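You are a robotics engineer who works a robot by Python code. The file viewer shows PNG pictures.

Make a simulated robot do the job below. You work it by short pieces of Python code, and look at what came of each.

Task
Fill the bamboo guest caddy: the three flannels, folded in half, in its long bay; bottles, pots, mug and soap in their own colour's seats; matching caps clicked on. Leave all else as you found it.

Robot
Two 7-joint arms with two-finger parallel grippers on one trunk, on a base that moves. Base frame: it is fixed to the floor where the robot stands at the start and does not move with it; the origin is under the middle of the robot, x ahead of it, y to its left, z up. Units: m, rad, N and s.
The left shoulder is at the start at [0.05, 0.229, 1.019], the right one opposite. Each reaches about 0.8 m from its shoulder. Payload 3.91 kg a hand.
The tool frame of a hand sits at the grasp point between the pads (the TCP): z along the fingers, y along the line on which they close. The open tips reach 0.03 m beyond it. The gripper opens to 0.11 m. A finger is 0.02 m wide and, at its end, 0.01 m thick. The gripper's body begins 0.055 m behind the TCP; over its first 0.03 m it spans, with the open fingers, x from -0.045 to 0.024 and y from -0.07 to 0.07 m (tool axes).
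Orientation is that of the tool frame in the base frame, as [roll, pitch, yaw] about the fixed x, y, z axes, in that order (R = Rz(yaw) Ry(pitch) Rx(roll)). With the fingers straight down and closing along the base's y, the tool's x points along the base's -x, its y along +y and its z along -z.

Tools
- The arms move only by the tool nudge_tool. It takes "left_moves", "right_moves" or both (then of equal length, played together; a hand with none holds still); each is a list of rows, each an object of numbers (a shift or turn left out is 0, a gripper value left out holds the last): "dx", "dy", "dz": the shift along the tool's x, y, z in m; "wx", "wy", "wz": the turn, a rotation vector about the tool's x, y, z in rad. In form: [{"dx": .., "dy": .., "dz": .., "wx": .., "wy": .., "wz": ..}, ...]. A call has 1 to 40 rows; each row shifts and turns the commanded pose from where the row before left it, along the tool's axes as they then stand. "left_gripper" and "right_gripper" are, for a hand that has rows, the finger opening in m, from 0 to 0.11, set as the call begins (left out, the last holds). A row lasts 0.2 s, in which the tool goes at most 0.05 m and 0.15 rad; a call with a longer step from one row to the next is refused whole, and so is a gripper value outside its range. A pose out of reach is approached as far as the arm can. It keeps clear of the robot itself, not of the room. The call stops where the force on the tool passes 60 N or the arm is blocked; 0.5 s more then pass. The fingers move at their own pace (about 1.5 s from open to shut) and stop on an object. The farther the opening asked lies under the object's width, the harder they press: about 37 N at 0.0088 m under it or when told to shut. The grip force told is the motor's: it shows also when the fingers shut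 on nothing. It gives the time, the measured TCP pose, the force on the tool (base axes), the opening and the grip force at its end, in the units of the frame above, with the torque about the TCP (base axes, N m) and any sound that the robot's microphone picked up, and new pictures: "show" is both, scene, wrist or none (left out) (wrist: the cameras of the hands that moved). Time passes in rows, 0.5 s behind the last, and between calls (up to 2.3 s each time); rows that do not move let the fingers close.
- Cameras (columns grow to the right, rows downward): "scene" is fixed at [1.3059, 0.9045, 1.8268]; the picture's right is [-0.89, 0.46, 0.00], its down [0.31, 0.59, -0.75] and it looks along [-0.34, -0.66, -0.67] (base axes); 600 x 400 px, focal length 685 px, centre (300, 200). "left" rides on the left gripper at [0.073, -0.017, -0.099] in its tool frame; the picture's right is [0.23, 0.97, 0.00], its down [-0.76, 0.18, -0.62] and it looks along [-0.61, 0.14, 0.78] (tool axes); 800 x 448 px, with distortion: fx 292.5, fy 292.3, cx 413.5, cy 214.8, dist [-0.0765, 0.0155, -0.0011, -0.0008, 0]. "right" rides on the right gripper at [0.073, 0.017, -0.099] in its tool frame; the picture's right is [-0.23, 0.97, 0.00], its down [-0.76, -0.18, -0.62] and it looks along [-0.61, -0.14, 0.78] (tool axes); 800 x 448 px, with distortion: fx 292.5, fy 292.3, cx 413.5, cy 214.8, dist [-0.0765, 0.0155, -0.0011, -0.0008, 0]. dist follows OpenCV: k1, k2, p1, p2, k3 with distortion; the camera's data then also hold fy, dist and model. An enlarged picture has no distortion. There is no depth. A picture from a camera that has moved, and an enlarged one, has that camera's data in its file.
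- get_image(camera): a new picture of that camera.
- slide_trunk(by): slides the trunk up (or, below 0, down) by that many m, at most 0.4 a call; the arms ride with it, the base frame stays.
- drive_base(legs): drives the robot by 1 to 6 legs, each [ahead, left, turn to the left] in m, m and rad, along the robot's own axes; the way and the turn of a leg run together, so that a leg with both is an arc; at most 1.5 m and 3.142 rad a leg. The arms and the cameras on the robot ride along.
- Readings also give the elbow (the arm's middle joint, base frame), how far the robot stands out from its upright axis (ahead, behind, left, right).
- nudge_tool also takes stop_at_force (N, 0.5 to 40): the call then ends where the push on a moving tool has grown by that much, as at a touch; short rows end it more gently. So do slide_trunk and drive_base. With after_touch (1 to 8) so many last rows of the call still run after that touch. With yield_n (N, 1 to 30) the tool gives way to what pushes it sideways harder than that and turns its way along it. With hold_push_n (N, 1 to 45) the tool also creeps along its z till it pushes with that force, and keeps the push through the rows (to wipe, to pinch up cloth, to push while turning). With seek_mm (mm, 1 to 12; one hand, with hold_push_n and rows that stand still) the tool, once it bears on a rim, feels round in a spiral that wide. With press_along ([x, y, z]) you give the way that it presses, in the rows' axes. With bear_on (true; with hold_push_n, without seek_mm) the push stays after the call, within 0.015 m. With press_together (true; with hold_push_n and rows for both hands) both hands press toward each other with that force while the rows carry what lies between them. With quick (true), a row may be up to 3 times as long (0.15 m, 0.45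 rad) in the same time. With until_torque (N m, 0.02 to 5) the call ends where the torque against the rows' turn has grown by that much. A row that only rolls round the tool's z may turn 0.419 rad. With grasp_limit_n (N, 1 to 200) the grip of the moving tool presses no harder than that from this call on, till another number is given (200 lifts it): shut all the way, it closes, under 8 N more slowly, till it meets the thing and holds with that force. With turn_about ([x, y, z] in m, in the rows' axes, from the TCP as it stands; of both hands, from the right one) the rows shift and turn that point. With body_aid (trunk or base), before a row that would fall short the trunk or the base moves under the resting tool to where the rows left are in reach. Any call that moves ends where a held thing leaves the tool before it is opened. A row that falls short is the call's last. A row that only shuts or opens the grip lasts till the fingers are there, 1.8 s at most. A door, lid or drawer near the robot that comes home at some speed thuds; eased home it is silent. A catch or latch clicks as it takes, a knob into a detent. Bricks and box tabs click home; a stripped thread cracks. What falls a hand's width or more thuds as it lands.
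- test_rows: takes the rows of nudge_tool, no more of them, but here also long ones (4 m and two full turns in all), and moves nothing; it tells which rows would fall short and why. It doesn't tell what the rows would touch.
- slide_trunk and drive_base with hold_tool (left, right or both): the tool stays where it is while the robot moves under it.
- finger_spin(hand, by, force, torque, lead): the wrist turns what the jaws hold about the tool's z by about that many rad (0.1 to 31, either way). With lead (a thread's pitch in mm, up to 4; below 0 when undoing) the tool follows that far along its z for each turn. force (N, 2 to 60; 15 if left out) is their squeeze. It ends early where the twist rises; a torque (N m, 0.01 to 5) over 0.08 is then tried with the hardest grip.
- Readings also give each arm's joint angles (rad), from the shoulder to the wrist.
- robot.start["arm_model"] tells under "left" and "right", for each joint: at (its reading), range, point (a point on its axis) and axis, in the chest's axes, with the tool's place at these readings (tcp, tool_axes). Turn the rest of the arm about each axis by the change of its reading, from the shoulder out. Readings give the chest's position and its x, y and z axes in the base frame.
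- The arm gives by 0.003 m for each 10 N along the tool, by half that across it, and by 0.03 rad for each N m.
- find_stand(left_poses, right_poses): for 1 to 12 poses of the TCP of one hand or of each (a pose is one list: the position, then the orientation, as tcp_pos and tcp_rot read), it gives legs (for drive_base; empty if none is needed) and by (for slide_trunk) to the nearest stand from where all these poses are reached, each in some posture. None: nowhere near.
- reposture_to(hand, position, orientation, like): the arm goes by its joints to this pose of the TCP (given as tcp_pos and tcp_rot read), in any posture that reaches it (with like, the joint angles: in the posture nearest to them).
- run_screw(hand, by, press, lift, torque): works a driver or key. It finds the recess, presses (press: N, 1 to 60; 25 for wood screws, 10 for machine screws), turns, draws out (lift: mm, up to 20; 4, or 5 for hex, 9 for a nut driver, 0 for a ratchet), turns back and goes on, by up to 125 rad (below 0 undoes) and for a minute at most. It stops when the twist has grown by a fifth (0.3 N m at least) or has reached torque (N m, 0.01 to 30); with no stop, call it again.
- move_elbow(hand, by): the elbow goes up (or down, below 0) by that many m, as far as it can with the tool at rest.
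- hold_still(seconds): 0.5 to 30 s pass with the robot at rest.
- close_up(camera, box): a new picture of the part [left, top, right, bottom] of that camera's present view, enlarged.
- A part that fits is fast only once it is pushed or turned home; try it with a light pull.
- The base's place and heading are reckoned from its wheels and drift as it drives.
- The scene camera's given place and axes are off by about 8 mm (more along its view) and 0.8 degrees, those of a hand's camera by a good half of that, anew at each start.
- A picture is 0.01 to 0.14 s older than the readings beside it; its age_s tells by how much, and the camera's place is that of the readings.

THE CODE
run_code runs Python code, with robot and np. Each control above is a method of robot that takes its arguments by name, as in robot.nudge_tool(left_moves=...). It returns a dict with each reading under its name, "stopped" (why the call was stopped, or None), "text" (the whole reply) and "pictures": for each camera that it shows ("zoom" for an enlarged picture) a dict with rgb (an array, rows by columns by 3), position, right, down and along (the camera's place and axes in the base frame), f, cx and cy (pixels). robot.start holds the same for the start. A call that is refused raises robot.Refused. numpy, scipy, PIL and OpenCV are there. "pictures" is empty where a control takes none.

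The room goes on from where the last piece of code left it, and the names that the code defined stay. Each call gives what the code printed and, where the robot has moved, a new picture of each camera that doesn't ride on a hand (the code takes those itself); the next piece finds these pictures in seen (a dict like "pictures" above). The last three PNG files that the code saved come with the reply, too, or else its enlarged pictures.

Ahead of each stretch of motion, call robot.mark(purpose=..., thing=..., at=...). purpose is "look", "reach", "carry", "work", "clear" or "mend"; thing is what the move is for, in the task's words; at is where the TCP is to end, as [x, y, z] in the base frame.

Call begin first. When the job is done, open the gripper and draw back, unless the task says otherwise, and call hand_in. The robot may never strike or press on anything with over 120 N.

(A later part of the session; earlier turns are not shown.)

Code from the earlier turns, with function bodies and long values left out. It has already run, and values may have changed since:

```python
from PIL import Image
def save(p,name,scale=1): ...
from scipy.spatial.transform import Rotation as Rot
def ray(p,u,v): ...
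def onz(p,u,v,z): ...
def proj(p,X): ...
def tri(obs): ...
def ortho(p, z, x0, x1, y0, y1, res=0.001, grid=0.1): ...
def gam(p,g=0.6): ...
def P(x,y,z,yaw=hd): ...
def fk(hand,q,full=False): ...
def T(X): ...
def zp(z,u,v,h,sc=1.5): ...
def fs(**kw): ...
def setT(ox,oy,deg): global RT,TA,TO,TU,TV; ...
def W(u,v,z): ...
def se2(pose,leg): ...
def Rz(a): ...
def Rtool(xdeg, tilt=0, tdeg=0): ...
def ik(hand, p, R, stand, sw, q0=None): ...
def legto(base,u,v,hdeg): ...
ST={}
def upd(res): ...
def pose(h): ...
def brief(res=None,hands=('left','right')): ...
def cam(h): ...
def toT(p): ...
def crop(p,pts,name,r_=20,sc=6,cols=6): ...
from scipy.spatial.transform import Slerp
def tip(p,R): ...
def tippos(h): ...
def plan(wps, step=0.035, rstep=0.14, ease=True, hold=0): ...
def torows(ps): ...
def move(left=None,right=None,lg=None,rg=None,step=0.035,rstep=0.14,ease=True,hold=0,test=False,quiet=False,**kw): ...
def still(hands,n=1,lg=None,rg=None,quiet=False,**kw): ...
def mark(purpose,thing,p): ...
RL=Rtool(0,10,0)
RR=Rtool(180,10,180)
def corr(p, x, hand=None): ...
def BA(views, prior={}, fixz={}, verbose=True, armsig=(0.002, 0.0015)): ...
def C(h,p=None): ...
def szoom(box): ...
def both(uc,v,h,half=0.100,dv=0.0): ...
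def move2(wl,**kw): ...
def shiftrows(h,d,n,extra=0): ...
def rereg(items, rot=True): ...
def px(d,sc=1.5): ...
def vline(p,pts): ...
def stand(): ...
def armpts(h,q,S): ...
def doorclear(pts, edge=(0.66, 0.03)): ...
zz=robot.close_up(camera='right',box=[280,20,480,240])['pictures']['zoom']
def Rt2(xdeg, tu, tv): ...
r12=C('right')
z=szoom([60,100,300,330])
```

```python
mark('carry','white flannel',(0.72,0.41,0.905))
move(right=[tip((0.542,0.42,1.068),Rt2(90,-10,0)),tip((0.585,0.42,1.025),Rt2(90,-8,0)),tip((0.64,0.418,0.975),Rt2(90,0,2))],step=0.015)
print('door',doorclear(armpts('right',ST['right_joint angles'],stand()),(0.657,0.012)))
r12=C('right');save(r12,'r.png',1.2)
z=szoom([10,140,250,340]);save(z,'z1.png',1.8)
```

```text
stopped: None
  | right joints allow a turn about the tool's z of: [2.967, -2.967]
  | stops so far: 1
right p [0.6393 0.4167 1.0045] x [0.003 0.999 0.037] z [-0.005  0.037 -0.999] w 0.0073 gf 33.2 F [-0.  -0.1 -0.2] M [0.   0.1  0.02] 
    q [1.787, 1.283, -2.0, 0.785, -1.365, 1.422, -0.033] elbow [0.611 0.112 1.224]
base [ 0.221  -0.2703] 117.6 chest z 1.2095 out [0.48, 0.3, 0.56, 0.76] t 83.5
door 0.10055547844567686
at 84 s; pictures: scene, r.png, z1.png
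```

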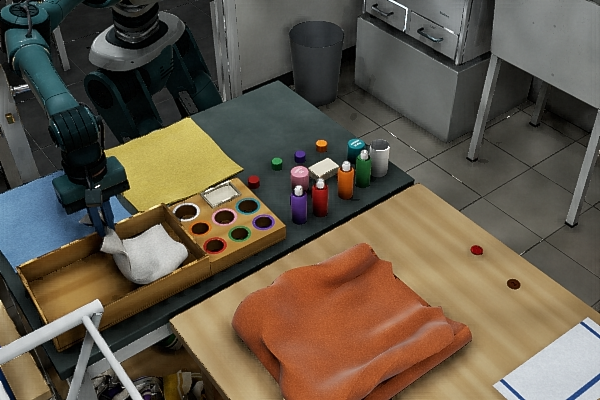

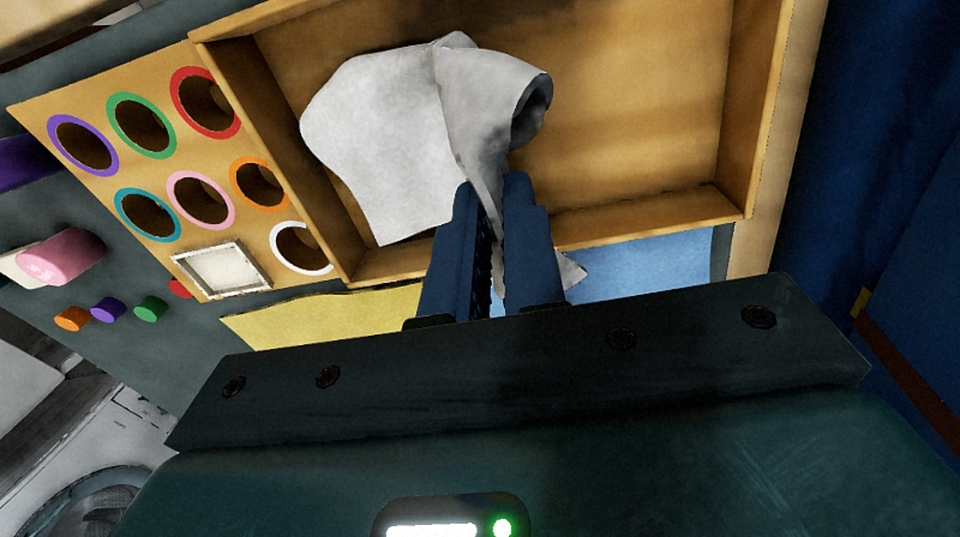

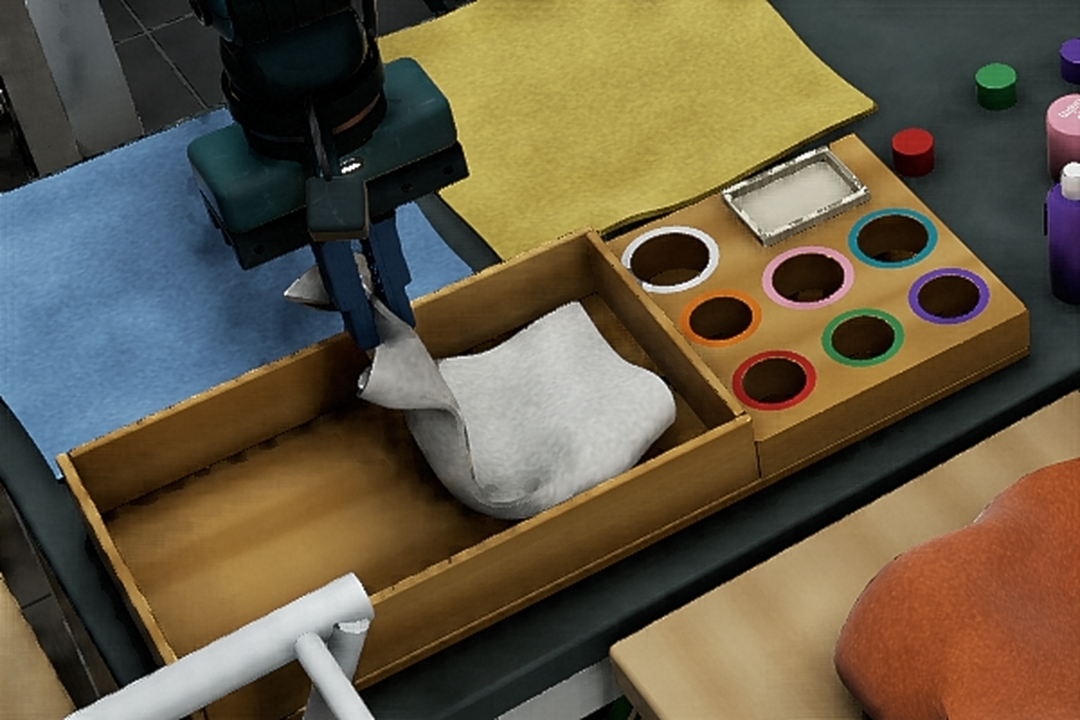

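```python
move(right=[tip((0.695,0.417,0.92),Rt2(90,9,6)),tip((0.728,0.417,0.885),Rt2(90,14,8)),tip((0.738,0.417,0.872),Rt2(90,15,8))],step=0.015)
print('door',doorclear(armpts('right',ST['right_joint angles'],stand()),(0.657,0.012)))
r12=C('right');save(r12,'r.png',1.2)
z=szoom([10,170,250,370]);save(z,'z1.png',1.8)
Image.fromarray(ortho(z,0.866,0.45,0.85,0.28,0.55,0.0005,0.05)).save('o.png')
```

```text
stopped: None
  | right joints allow a turn about the tool's z of: [3.142, -2.967]
  | stops so far: 1
right p [0.7299 0.4126 0.9021] x [-0.005  0.99   0.14 ] z [ 0.258  0.136 -0.957] w 0.007 gf 32.2 F [-0.4 -0.4  3.8] M [-0.07  0.18  0.  ] 
    q [1.452, 1.262, -2.059, 0.656, -1.361, 1.012, -0.068] elbow [0.607 0.115 1.187]
base [ 0.221  -0.2703] 117.6 chest z 1.2095 out [0.47, 0.3, 0.56, 0.81] t 86.9
door 0.10495010567225263
at 87 s; pictures: scene, r.png, z1.png, o.png
```

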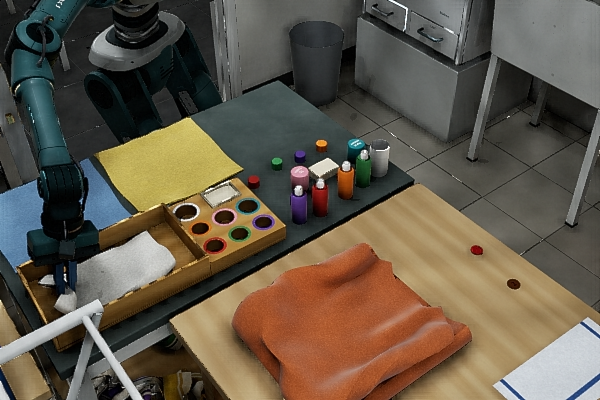

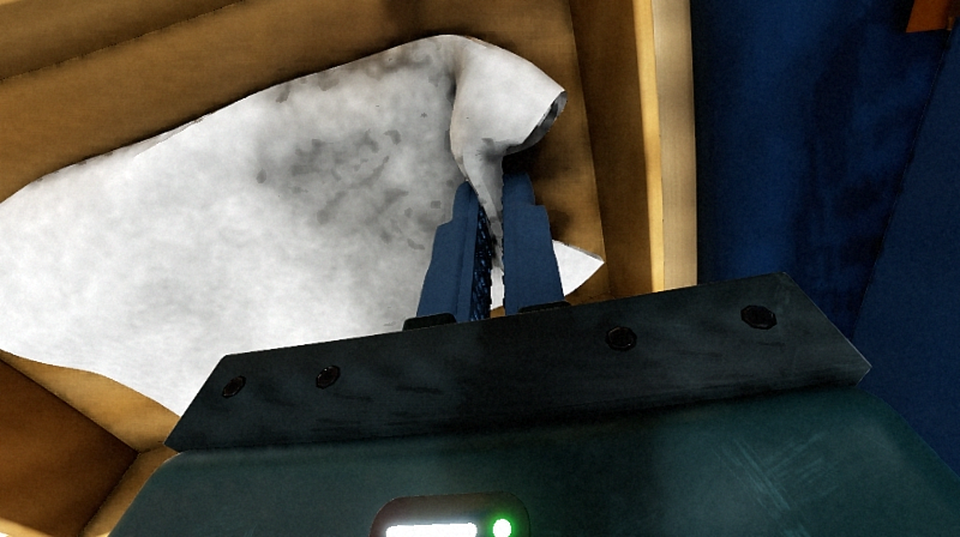

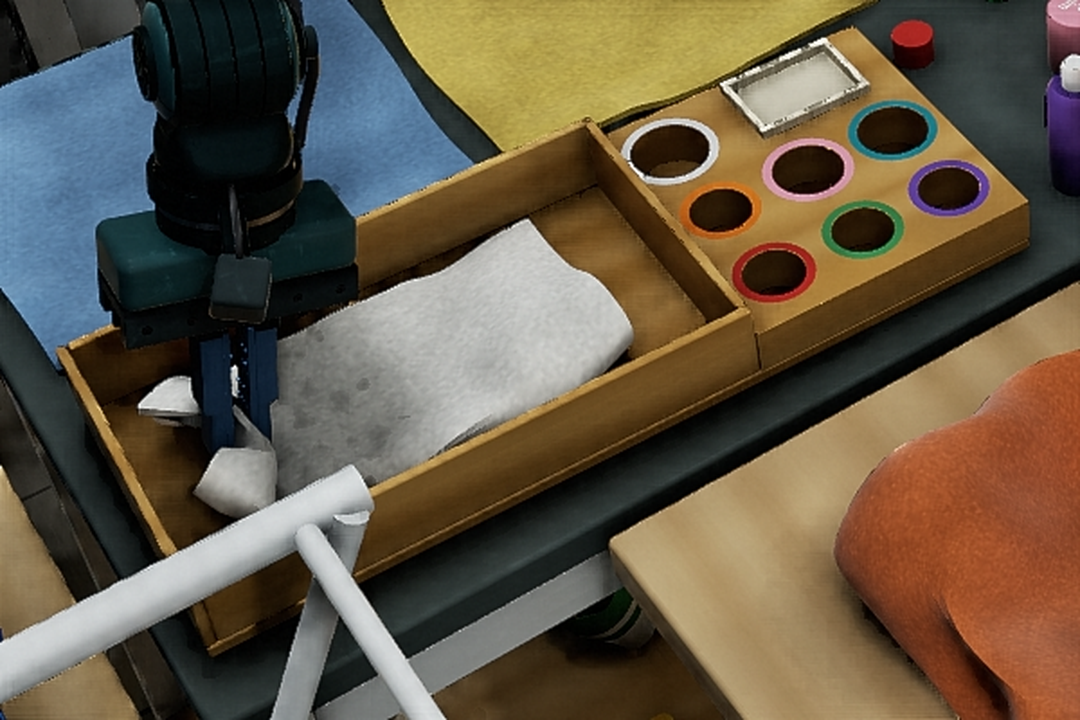

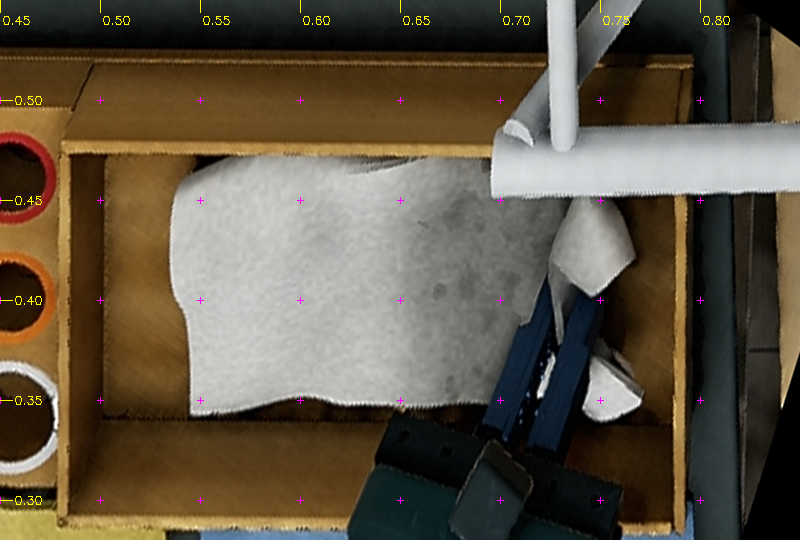

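```python
mark('clear','white flannel',(0.66,0.41,1.02))
Rr=Rt2(90,15,8)
move(right=[tip((0.739,0.417,0.877),Rr),tip((0.742,0.417,0.882),Rr)],rg=0.036,step=0.002,ease=False,quiet=True)
move(right=[tip((0.742,0.417,0.92),Rt2(90,15,8)),tip((0.66,0.42,1.0),Rt2(90,5,4))],step=0.025)
r12=C('right');save(r12,'r.png',1.2)
z=szoom([10,170,250,370]);save(z,'z1.png',1.8)
Image.fromarray(np.hstack([ortho(z,0.866,0.47,0.82,0.3,0.53,0.0006,0.05),ortho(r12,0.866,0.47,0.82,0.3,0.53,0.0006,0.05)])).save('o.png')
```

```text
stopped: None
  | right joints allow a turn about the tool's z of: [2.967, -2.967]
  | stops so far: 1
right p [0.6573 0.4178 1.03  ] x [-0.     0.998  0.07 ] z [ 0.088  0.07  -0.994] w 0.0359 gf 0.0 F [0.4 0.  0.2] M [-0.    0.04 -0.01] 
    q [1.894, 1.307, -2.035, 0.833, -1.497, 1.445, 0.0] elbow [0.617 0.105 1.232]
base [ 0.221  -0.2703] 117.6 chest z 1.2096 out [0.48, 0.3, 0.56, 0.77] t 90.2
at 90 s; pictures: scene, r.png, z1.png, o.png
```

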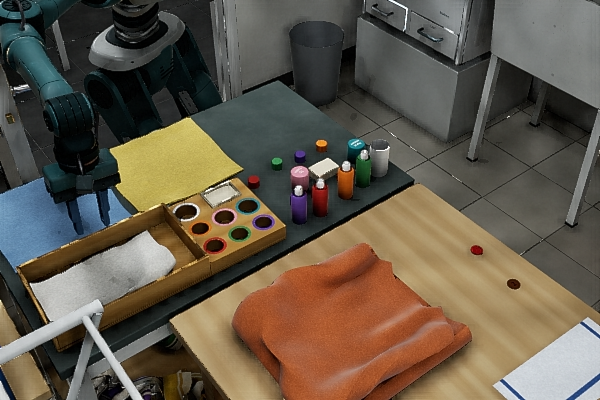

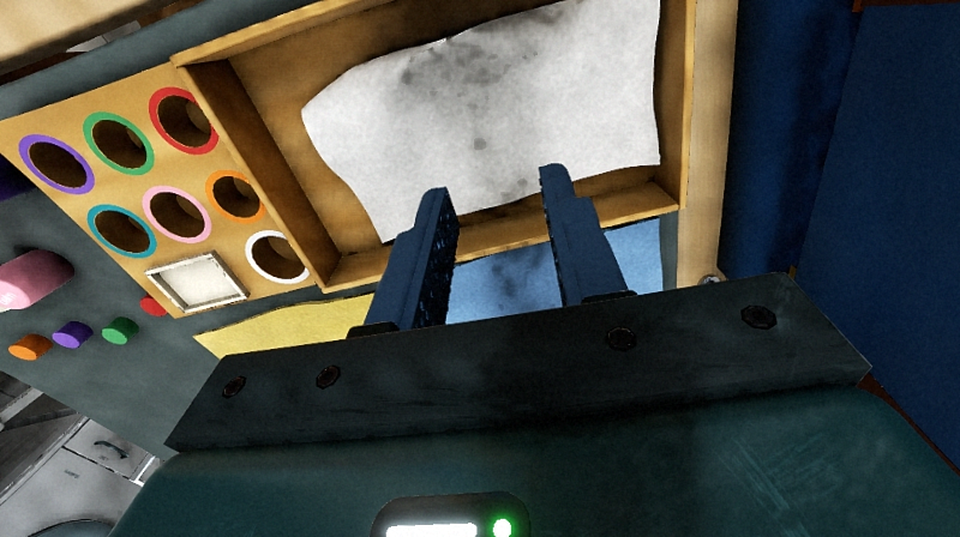

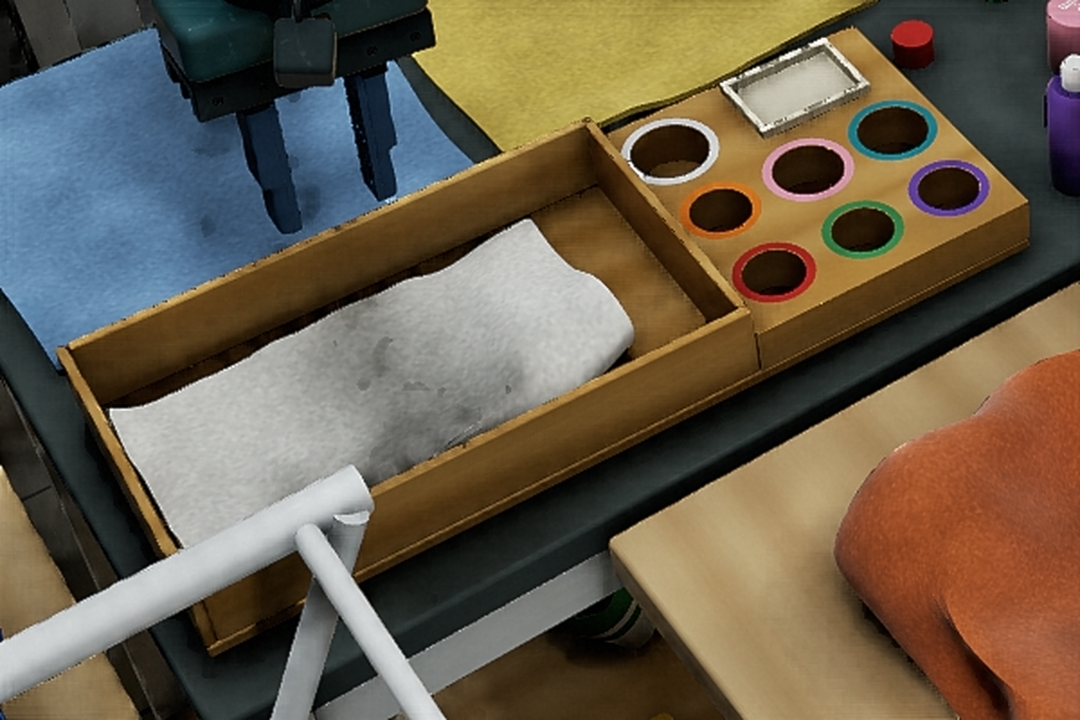

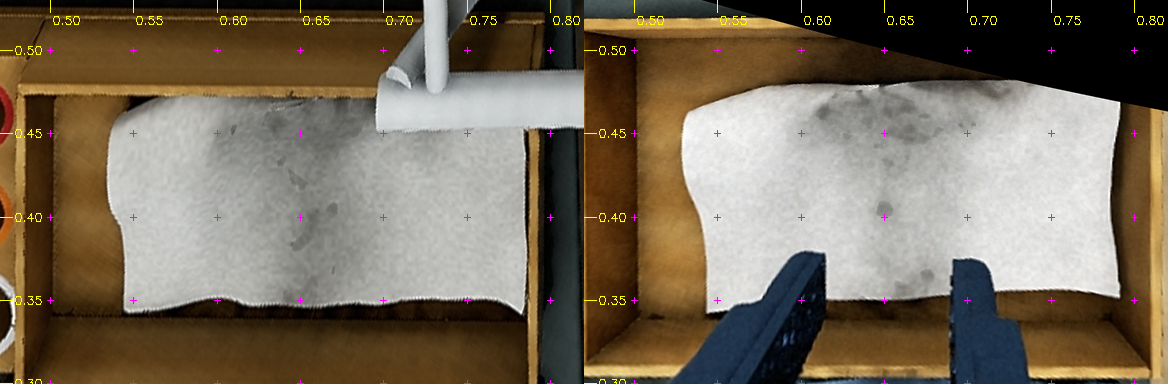

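```python
def across(pz,Sto,Sfrom):
    # the pose to hold at stand Sfrom so that it rides to pz at stand Sto
    p,R=pz;A=Rz(np.radians(Sfrom[2]-Sto[2]));return A@(p-[Sto[0],Sto[1],0])+[Sfrom[0],Sfrom[1],0],A@R
S1=(0.025,-0.275,67);S2=stand()
hL=across(tip((0.305,0.16,1.0),RL),S1,S2);hR=across(tip((0.505,0.16,1.0),RR),S1,S2);print(hL[0],hR[0])
mark('reach','yellow flannel',hR[0])
pl,Rl=pose('left');mid=lambda a,b,t:(a[0]+(b[0]-a[0])*t,Slerp([0,1],Rot.from_matrix([a[1],b[1]]))(t).as_matrix())
move(left=[mid((pl,Rl),hL,0.4)],right=[tip((0.44,0.42,0.99),Rtool(135))],lg=0.04,rg=0.04)
r13=C('right');save(r13,'r.png',1.5)
uv=proj(r13,[0.54,0.42,0.865]);print(uv)
zz=robot.close_up(camera='right',box=[int(uv[0]-70),int(max(0,uv[1]-80)),int(uv[0]+90),int(uv[1]+80)])['pictures']['zoom'];save(zz,'z1.png',1.5)
```

```text
[0.0581 0.2187 1.0295] [0.1907 0.3821 1.0295]
stopped: None
  | left joints allow a turn about the tool's z of: [2.967, -3.316]
  | right joints allow a turn about the tool's z of: [3.316, -2.618]
  | stops so far: 1
left p [-0.0877  0.0772  1.0827] x [0.621 0.764 0.175] z [ 0.113  0.134 -0.985] w 0.0402 gf 0.1 F [ 0.1 -0.1  0. ] M [0.01 0.01 0.  ] 
    q [2.065, 0.623, -2.0, 1.834, -1.194, 1.182, -0.089] elbow [-0.26  -0.203  1.327]
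right p [0.4397 0.42   1.0195] x [-0.706  0.708 -0.003] z [ 0.003 -0.001 -1.   ] w 0.04 gf 0.1 F [ 0.2  0.1 -0.1] M [0.   0.03 0.  ] 
    q [1.822, 1.079, -1.99, 1.114, -1.381, 1.452, -0.298] elbow [0.56  0.147 1.242]
base [ 0.221  -0.2703] 117.6 chest z 1.2097 out [0.6, 0.3, 0.46, 0.58] t 92.3
[504.5066 146.5412]
at 92 s; pictures: scene, r.png, z1.png
```

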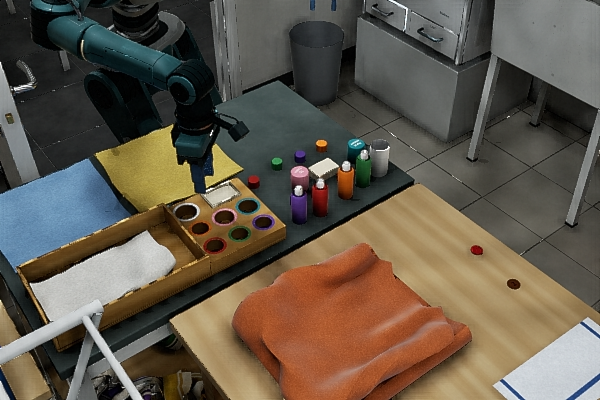

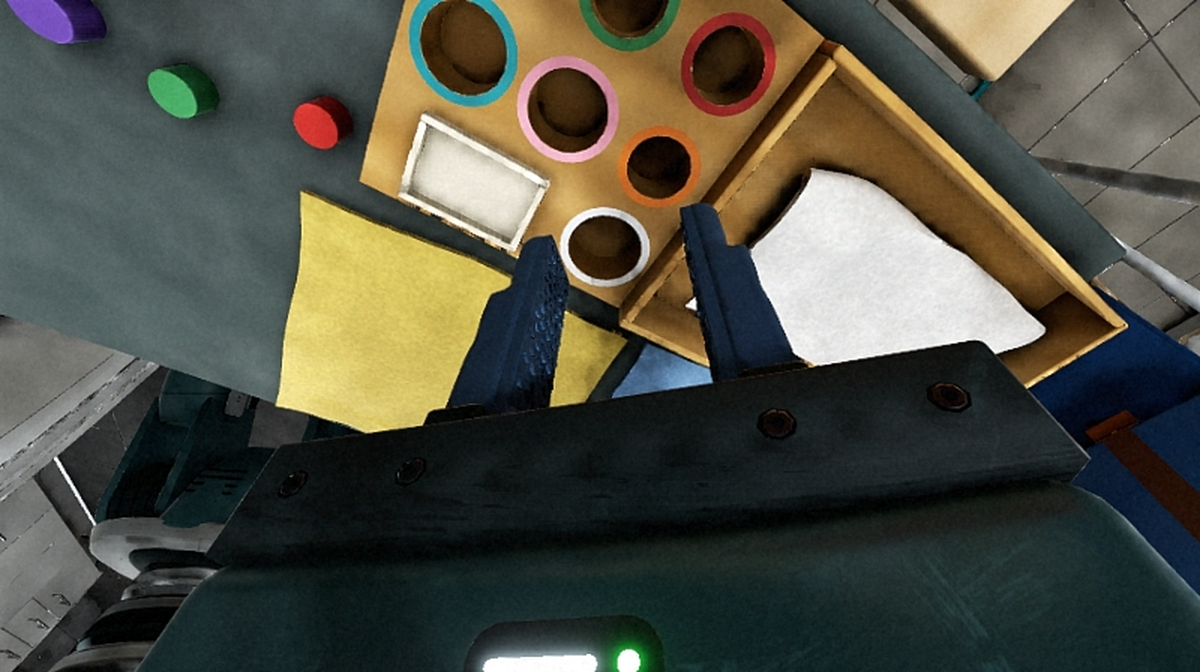

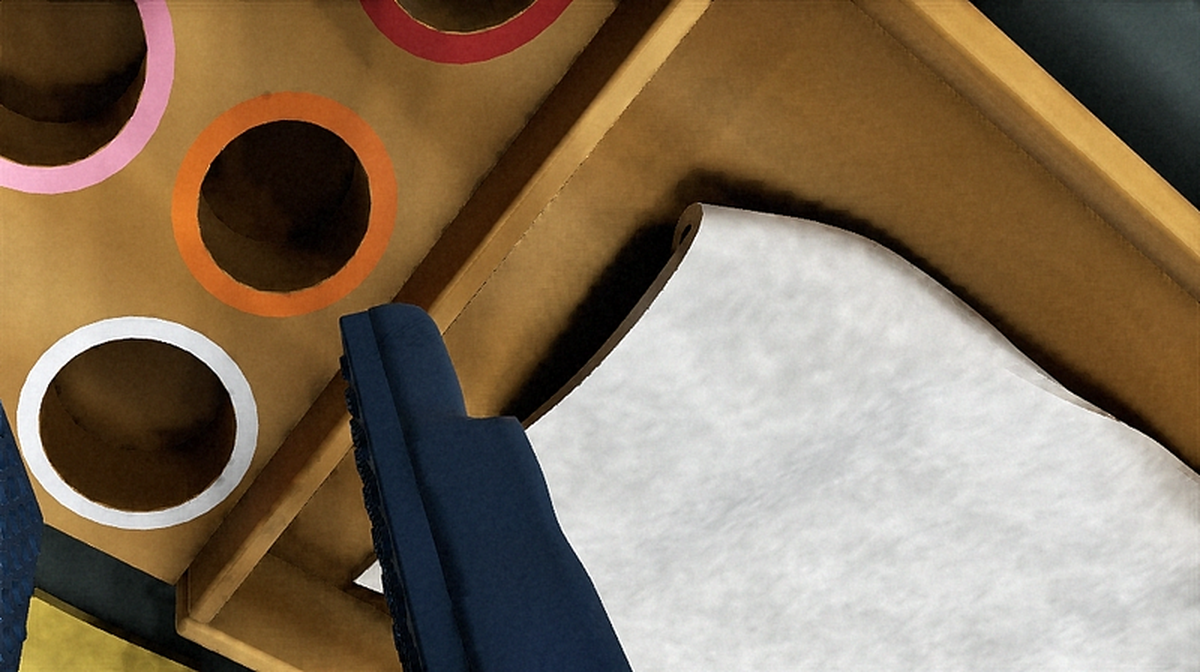

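```python
mark('reach','yellow flannel',(0.51,0.16,1.03))
move(left=[hL],right=[hR],quiet=True)
lg=legto(ST['robot x, y, heading'],*S1);print(lg)
b0=np.array(ST['robot x, y, heading'])
print([T(np.r_[se2(b0,np.array(lg)*f)[:2],0])[:2].round(3) for f in (0.25,0.5,0.75,1)])
res=upd(robot.drive_base(legs=[lg]));brief(res)
print('door',doorclear(armpts('right',ST['right_joint angles'],stand()),(0.657,0.012)))
l14=C('left');r14=C('right');save(l14,'l.png',1.5);save(r14,'r.png',1.5)
```

```text
[0.0032921929145645684, 0.202508564458965, -0.8835535707977069]
[array([ 0.174, -0.288]), array([ 0.124, -0.295]), array([ 0.073, -0.29 ]), array([ 0.025, -0.275])]
stopped: stopped in leg 1: the robot was blocked (the scanner: something stands in the base's way); the commanded pose is now the measured one
  | stops so far: 2
  | stopped in leg 1: the robot was blocked (the scanner: something stands in the base's way); the commanded pose is now the measured one
left p [0.3026 0.1649 1.0305] x [0.985 0.018 0.174] z [ 0.174  0.004 -0.985] w 0.0402 gf 0.0 F [0.1 0.1 0.3] M [-0.02  0.02 -0.01] 
    q [1.826, -0.021, -1.939, 1.196, -1.178, 1.159, -0.051] elbow [-0.022  0.127  1.281]
right p [0.5131 0.1674 1.0301] x [-0.984 -0.017  0.175] z [-0.175 -0.007 -0.985] w 0.04 gf 0.0 F [-0.1 -0.1 -0.3] M [ 0.02 -0.   -0.01] 
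    q [1.689, 0.606, -1.799, 0.969, -1.223, 1.508, -1.641] elbow [ 0.515 -0.129  1.236]
base [ 0.0356 -0.2716] 68.1 chest z 1.2098 out [0.66, 0.3, 0.3, 0.46] t 102.5
door 0.11615863465659092
at 102 s; pictures: scene, l.png, r.png
```

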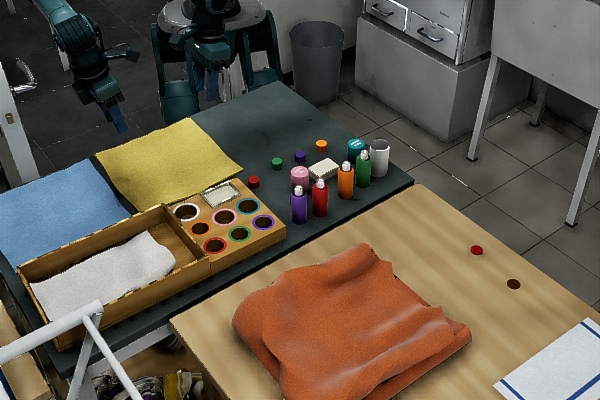

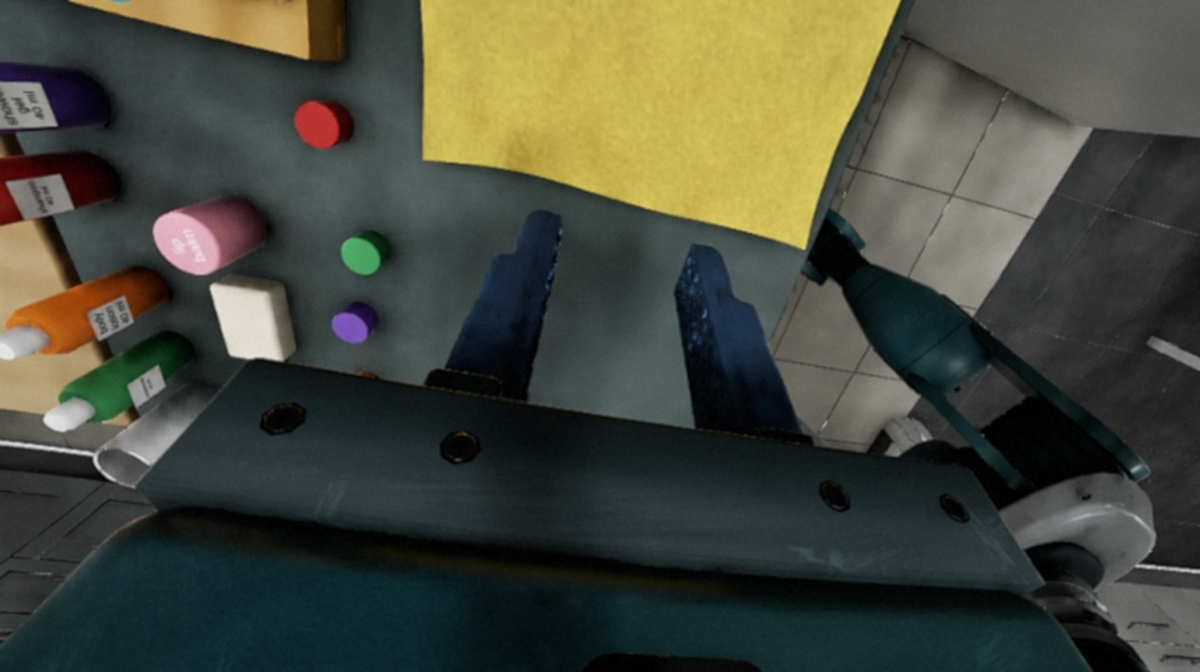

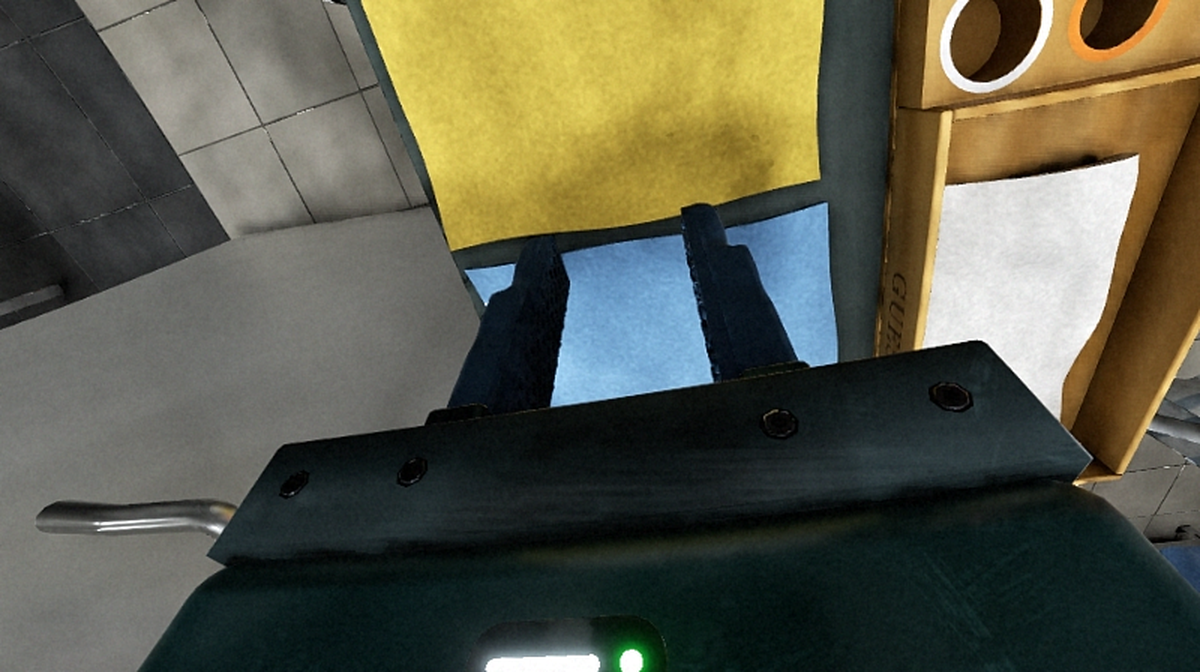

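```python
oa=px(dict(Y4=(423,160),Y1=(805,249),cr=(319,125),cg=(362,256),cp=(352,325)));ob=px(dict(Y2=(449,251),Y3=(820,179),B1=(464,270),B4=(827,203)))
rereg([(l14,oa),(r14,ob)])
l14=C('left');r14=C('right')
Image.fromarray(np.hstack([ortho(l14,0.858,0.24,0.42,0.0,0.32,0.0005,0.02),ortho(r14,0.858,0.40,0.62,0.0,0.32,0.0005,0.02)])).save('o.png')
```

```text
shift [ 0.011  -0.0077  0.0011] res [ 0.6  1.6 -0.9  1.7 -0.6  0.9 -1.2  1.5 -2.3  2.8 -0.1  2.7  0.4  2.7
 -0.7  3.4 -0.7  0.5  0.1]
at 102 s; pictures: o.png
```

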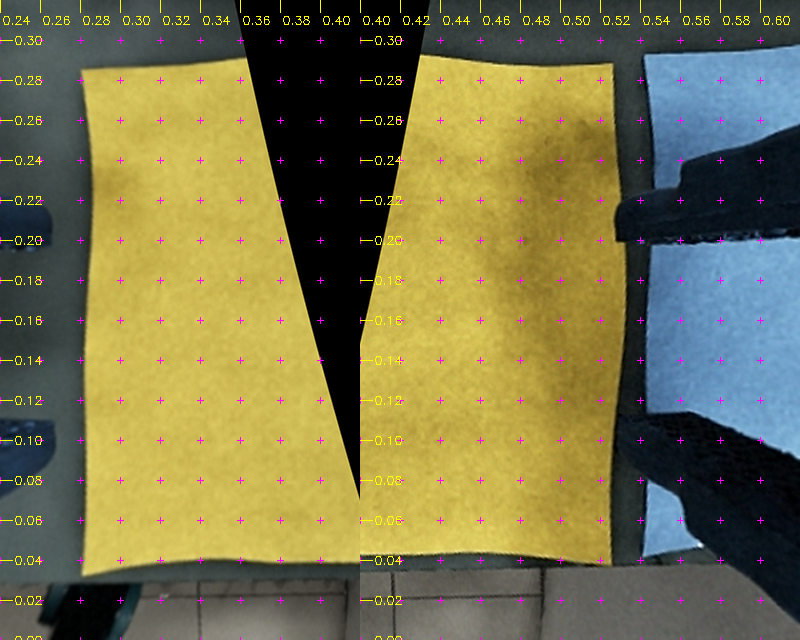

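```python
def pinch2(thing,pl,pr):
    mark('reach',thing,(pr[0]+0.005,pr[1],0.885))
    move(left=[tip((pl[0]-0.004,pl[1],0.89),RL),tip((pl[0]-0.001,pl[1],0.864),RL)],right=[tip((pr[0]+0.004,pr[1],0.885),RR),tip((pr[0]+0.001,pr[1],0.859),RR)],step=[0.035,0.015],lg=0.04,rg=0.04,quiet=True)
    for i in range(3):
        still(('left','right'),5 if i==0 else 3,hold_push_n=6,bear_on=True,quiet=True)
        print(tippos('left'),tippos('right'),ST['left_contact_force'][2],ST['right_contact_force'][2])
        if min(ST['left_contact_force'][2],ST['right_contact_force'][2])>3: break
    else: raise RuntimeError('no touch')
    mark('work',thing,(pr[0]+0.005,pr[1],0.883))
    still(('left','right'),3,lg=0.0,rg=0.0,hold_push_n=6)
    print(tippos('left'),tippos('right'))
pinch2('yellow flannel',(0.306,0.1605),(0.509,0.163))
l5=cam('left');r5=cam('right');save(l5,'l.png',1.0);save(r5,'r.png',1.0)
```

```text
[0.3057 0.1604 0.8587] [0.5086 0.1637 0.852 ] 4.9 6.3
stopped: None
  | left joints allow a turn about the tool's z of: [2.967, -3.316]
  | right joints allow a turn about the tool's z of: [4.887, -1.222]
  | stops so far: 2
left p [0.3016 0.16   0.8886] x [0.985 0.005 0.175] z [ 0.175 -0.002 -0.985] w 0.0046 gf 23.2 F [-1.  -0.8  8. ] M [-0.05  0.05  0.01] 
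    q [1.557, -0.119, -2.061, 1.065, -1.318, 0.965, -0.054] elbow [-0.005  0.128  1.196]
right p [0.5127 0.1631 0.8812] x [-0.984  0.001  0.177] z [-0.177  0.006 -0.984] w 0.0043 gf 37.1 F [-0.3 -0.4  5.5] M [ 0.03 -0.03 -0.04] 
    q [1.412, 0.578, -1.803, 0.859, -1.274, 1.262, -1.735] elbow [ 0.497 -0.118  1.162]
base [ 0.0241 -0.2636] 68.1 chest z 1.2095 out [0.65, 0.3, 0.3, 0.45] t 107.9
[0.3068 0.1599 0.8591] [0.5074 0.1633 0.8517]
at 108 s; pictures: scene, l.png, r.png
```

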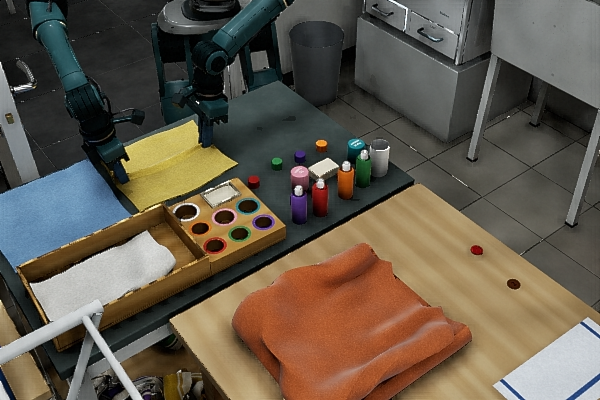

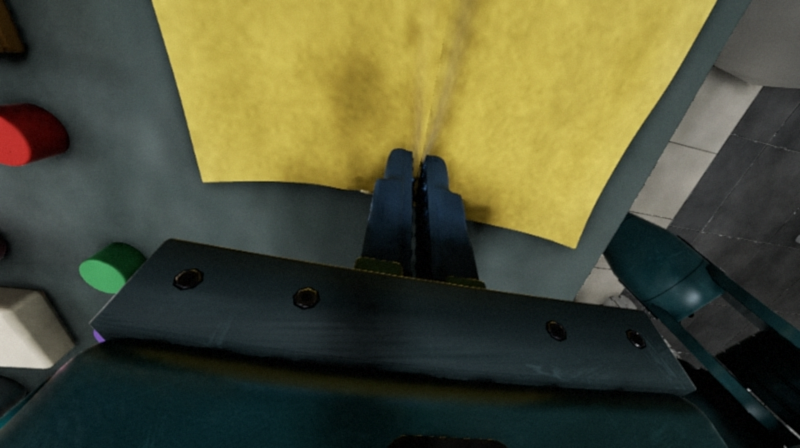

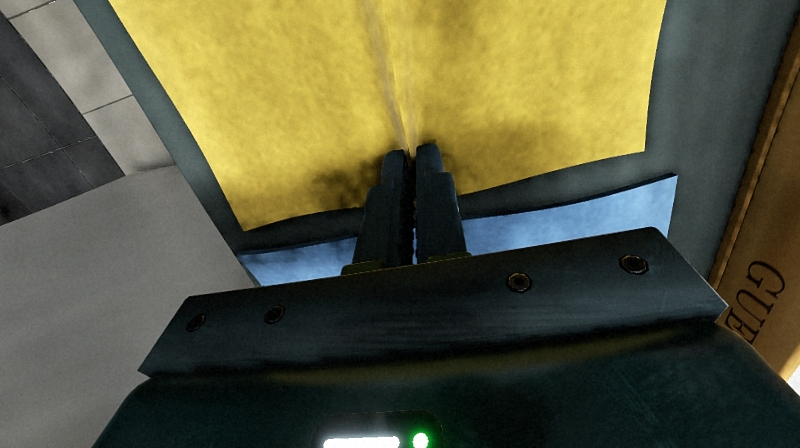

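```python
hf=0.1004;ZR=0.8522
mark('work','yellow flannel',(0.246,0.125,1.015))
move2([both(0.407,0.1615,0.06,hf,0.0015),both(0.39,0.158,0.118,hf,0.001),both(0.33,0.15,0.135,hf),both(0.141,0.128,0.13,hf)],step=[0.022,0.025,0.03,0.03])
l6=cam('left');r6=cam('right');save(l6,'l.png',1.0);save(r6,'r.png',1.0)
z=szoom([170,10,380,150]);save(z,'z1.png',1.5)
```

```text
stopped: None
  | left joints allow a turn about the tool's z of: [3.142, -2.967]
  | right joints allow a turn about the tool's z of: [4.189, -2.094]
  | stops so far: 2
left p [0.0356 0.129  1.0155] x [ 0.986 -0.002  0.169] z [ 0.169  0.003 -0.986] w 0.0041 gf 36.7 F [1.1 0.1 0.2] M [-0.04  0.04 -0.04] 
    q [2.051, 0.77, -2.142, 2.192, -1.436, 1.031, 0.117] elbow [-0.278  0.139  1.309]
right p [0.2465 0.1276 1.0077] x [-0.985 -0.001  0.17 ] z [-0.17  -0.001 -0.985] w 0.0043 gf 37.2 F [-0.7 -0.2 -0.3] M [ 0.07  0.03 -0.04] 
    q [1.693, 0.48, -1.775, 1.684, -1.354, 1.292, -0.798] elbow [ 0.478 -0.093  1.24 ]
base [ 0.0242 -0.2636] 68.1 chest z 1.2098 out [0.52, 0.3, 0.5, 0.42] t 111.4
at 112 s; pictures: scene, l.png, r.png, z1.png
```

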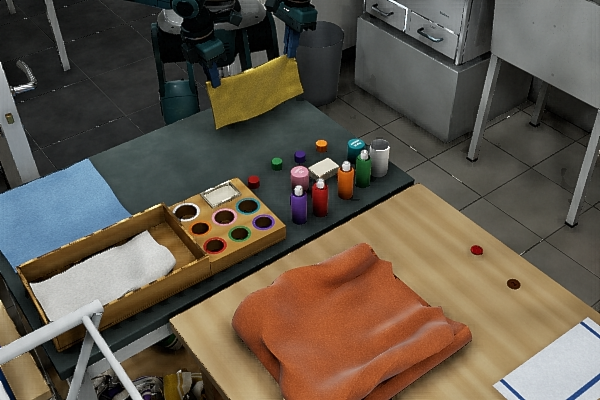

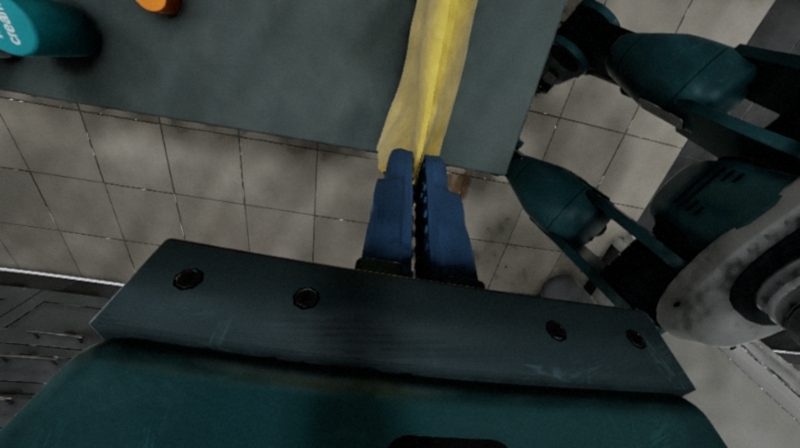

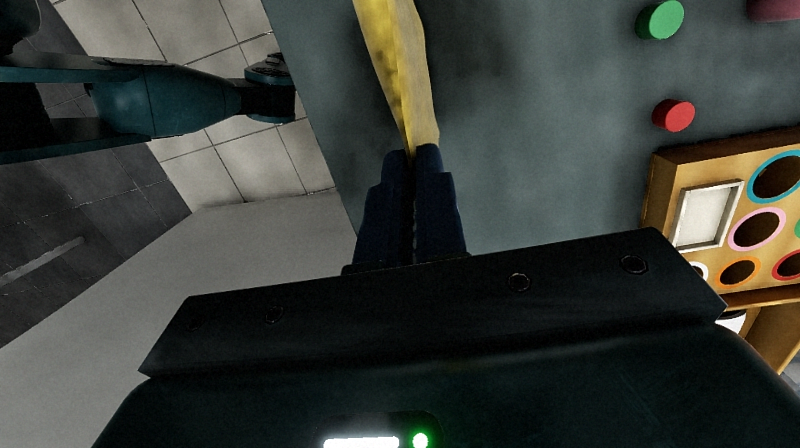

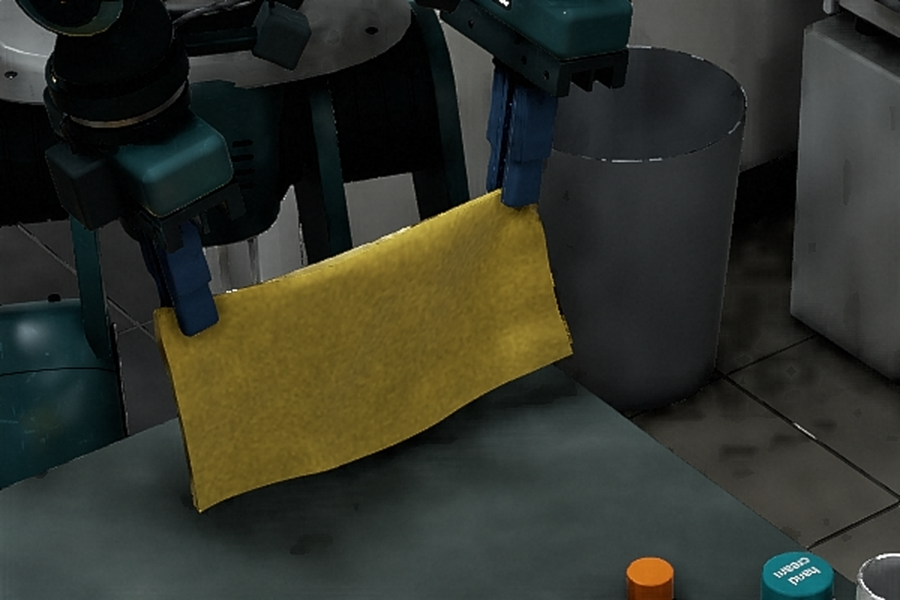

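```python
mark('work','yellow flannel',(0.246,0.265,0.893))
move2([both(0.141,0.135,0.108,hf),both(0.141,0.18,0.09,hf),both(0.141,0.218,0.058,hf),both(0.141,0.25,0.024,hf),both(0.141,0.265,0.011,hf)],step=0.018)
l6=cam('left');r6=cam('right');save(l6,'l.png',1.0);save(r6,'r.png',1.0)
z=szoom([170,40,380,180]);save(z,'z1.png',1.8)
```

```text
stopped: None
  | left joints allow a turn about the tool's z of: [2.618, -3.491]
  | right joints allow a turn about the tool's z of: [4.363, -1.571]
  | stops so far: 2
left p [0.0354 0.2647 0.8991] x [0.984 0.001 0.177] z [ 0.177 -0.007 -0.984] w 0.0041 gf 37.3 F [ 1.8 -0.7  0.9] M [-0.09 -0.01 -0.03] 
    q [1.7, 0.672, -2.164, 1.602, -1.395, 0.892, -0.358] elbow [-0.242  0.166  1.232]
right p [0.2468 0.2646 0.8922] x [-0.985  0.001  0.172] z [-0.172 -0.006 -0.985] w 0.0043 gf 37.0 F [-1.6 -1.2  1.1] M [-0.05  0.02 -0.03] 
    q [1.408, -0.007, -1.787, 0.679, -1.33, 1.267, -1.309] elbow [ 0.35  -0.016  1.156]
base [ 0.0241 -0.2636] 68.1 chest z 1.2102 out [0.65, 0.3, 0.48, 0.3] t 114.6
at 115 s; pictures: scene, l.png, r.png, z1.png
```

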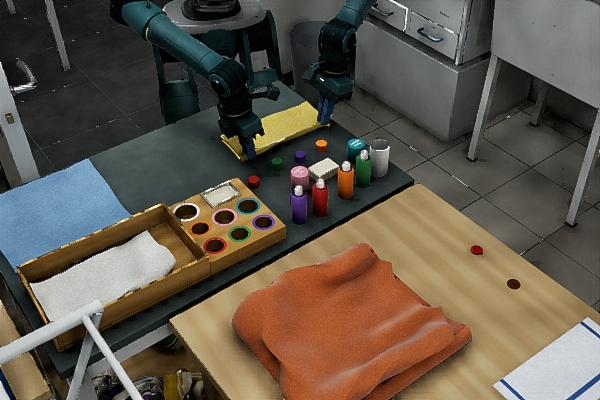

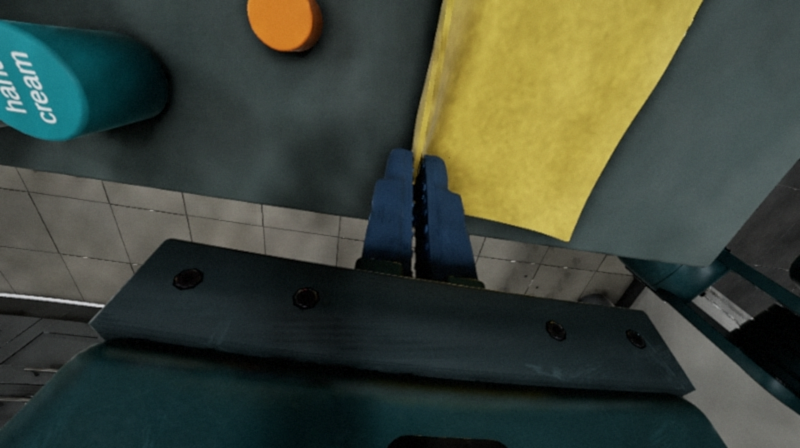

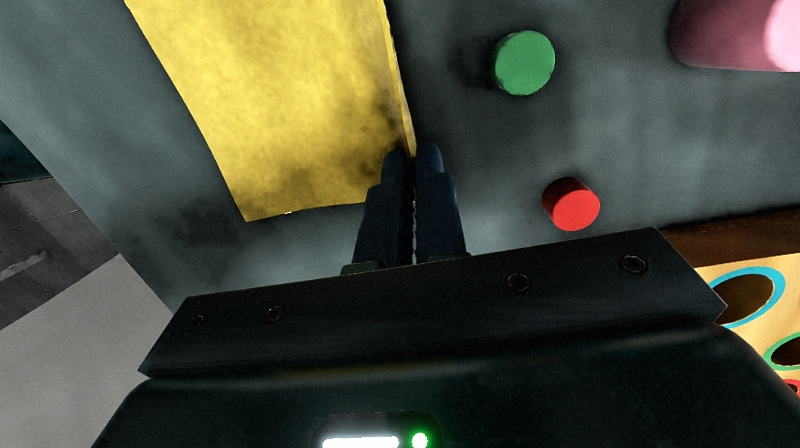

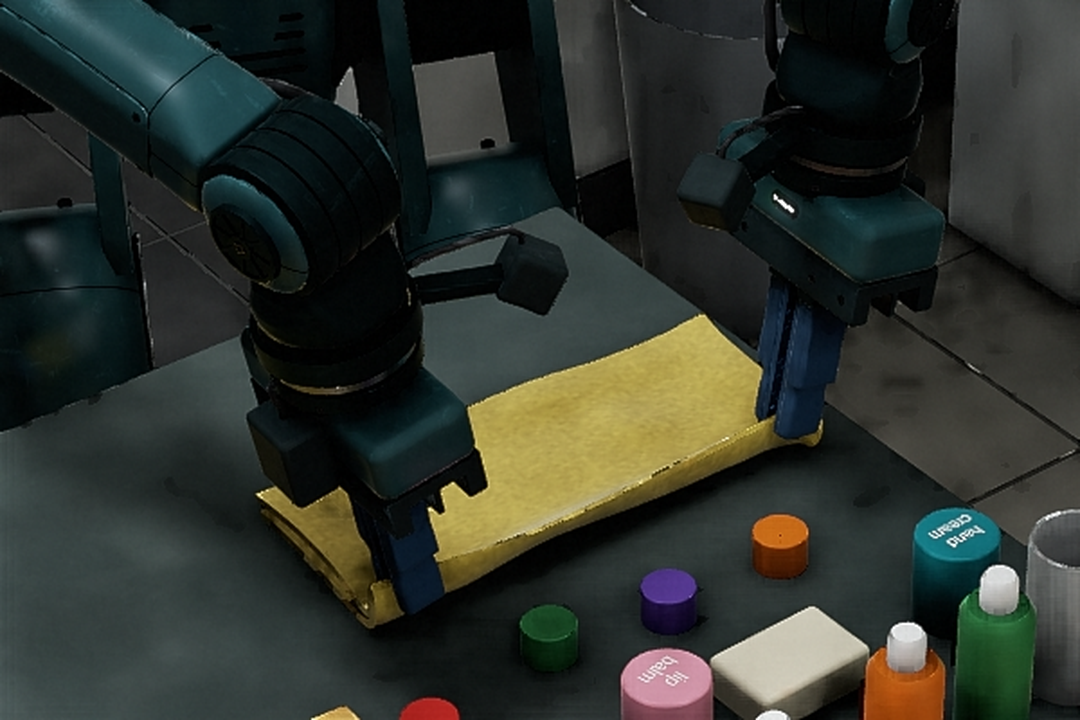

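```python
mark('clear','yellow flannel',(0.246,0.268,0.94))
move2([both(0.141,0.266,0.015,hf),both(0.141,0.268,0.018,hf)],lg=0.026,rg=0.026,step=0.002,ease=False,quiet=True)
RD=Rtool(180,10,0)
mark('reach','blue flannel',(0.56,0.166,0.92))
move2([both(0.141,0.269,0.06,hf)],quiet=True,ease=False)
move(left=[tip((0.08,0.22,0.97),RL),tip((0.12,0.17,0.97),RL)],right=[tip((0.38,0.21,0.94),Rtool(180)),tip((0.562,0.166,0.895),RD)],rg=0.11,lg=0.04)
print('door',doorclear(armpts('right',ST['right_joint angles'],stand()),(0.657,0.012)))
r15=C('right');l15=C('left');save(r15,'r.png',1.2)
z=szoom([170,40,380,180]);save(z,'z1.png',1.8)
Image.fromarray(np.hstack([ortho(z,0.862,-0.02,0.32,0.0,0.32,0.0006,0.05),ortho(r15,0.858,0.48,0.78,0.0,0.32,0.0006,0.05)])).save('o.png')
```

```text
stopped: None
  | left joints allow a turn about the tool's z of: [2.967, -3.142]
  | right joints allow a turn about the tool's z of: [4.538, -1.396]
  | stops so far: 2
left p [0.1149 0.171  1.0003] x [ 0.985 -0.     0.172] z [ 0.172 -0.    -0.985] w 0.0402 gf 0.1 F [0.3 0.2 0.4] M [-0.03  0.06 -0.01] 
    q [1.939, 0.51, -2.094, 1.861, -1.346, 0.997, 0.035] elbow [-0.196  0.16   1.3  ]
right p [0.5564 0.1656 0.9254] x [-0.985  0.001 -0.175] z [ 0.175  0.001 -0.985] w 0.1099 gf 0.0 F [ 0.2 -0.   0.6] M [-0.    0.04  0.  ] 
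    q [1.573, 0.602, -1.948, 1.021, -1.553, 1.258, -1.511] elbow [ 0.504 -0.121  1.202]
base [ 0.0241 -0.2636] 68.1 chest z 1.2089 out [0.67, 0.3, 0.43, 0.46] t 119.5
door 0.13147005400519948
at 120 s; pictures: scene, r.png, z1.png, o.png
```

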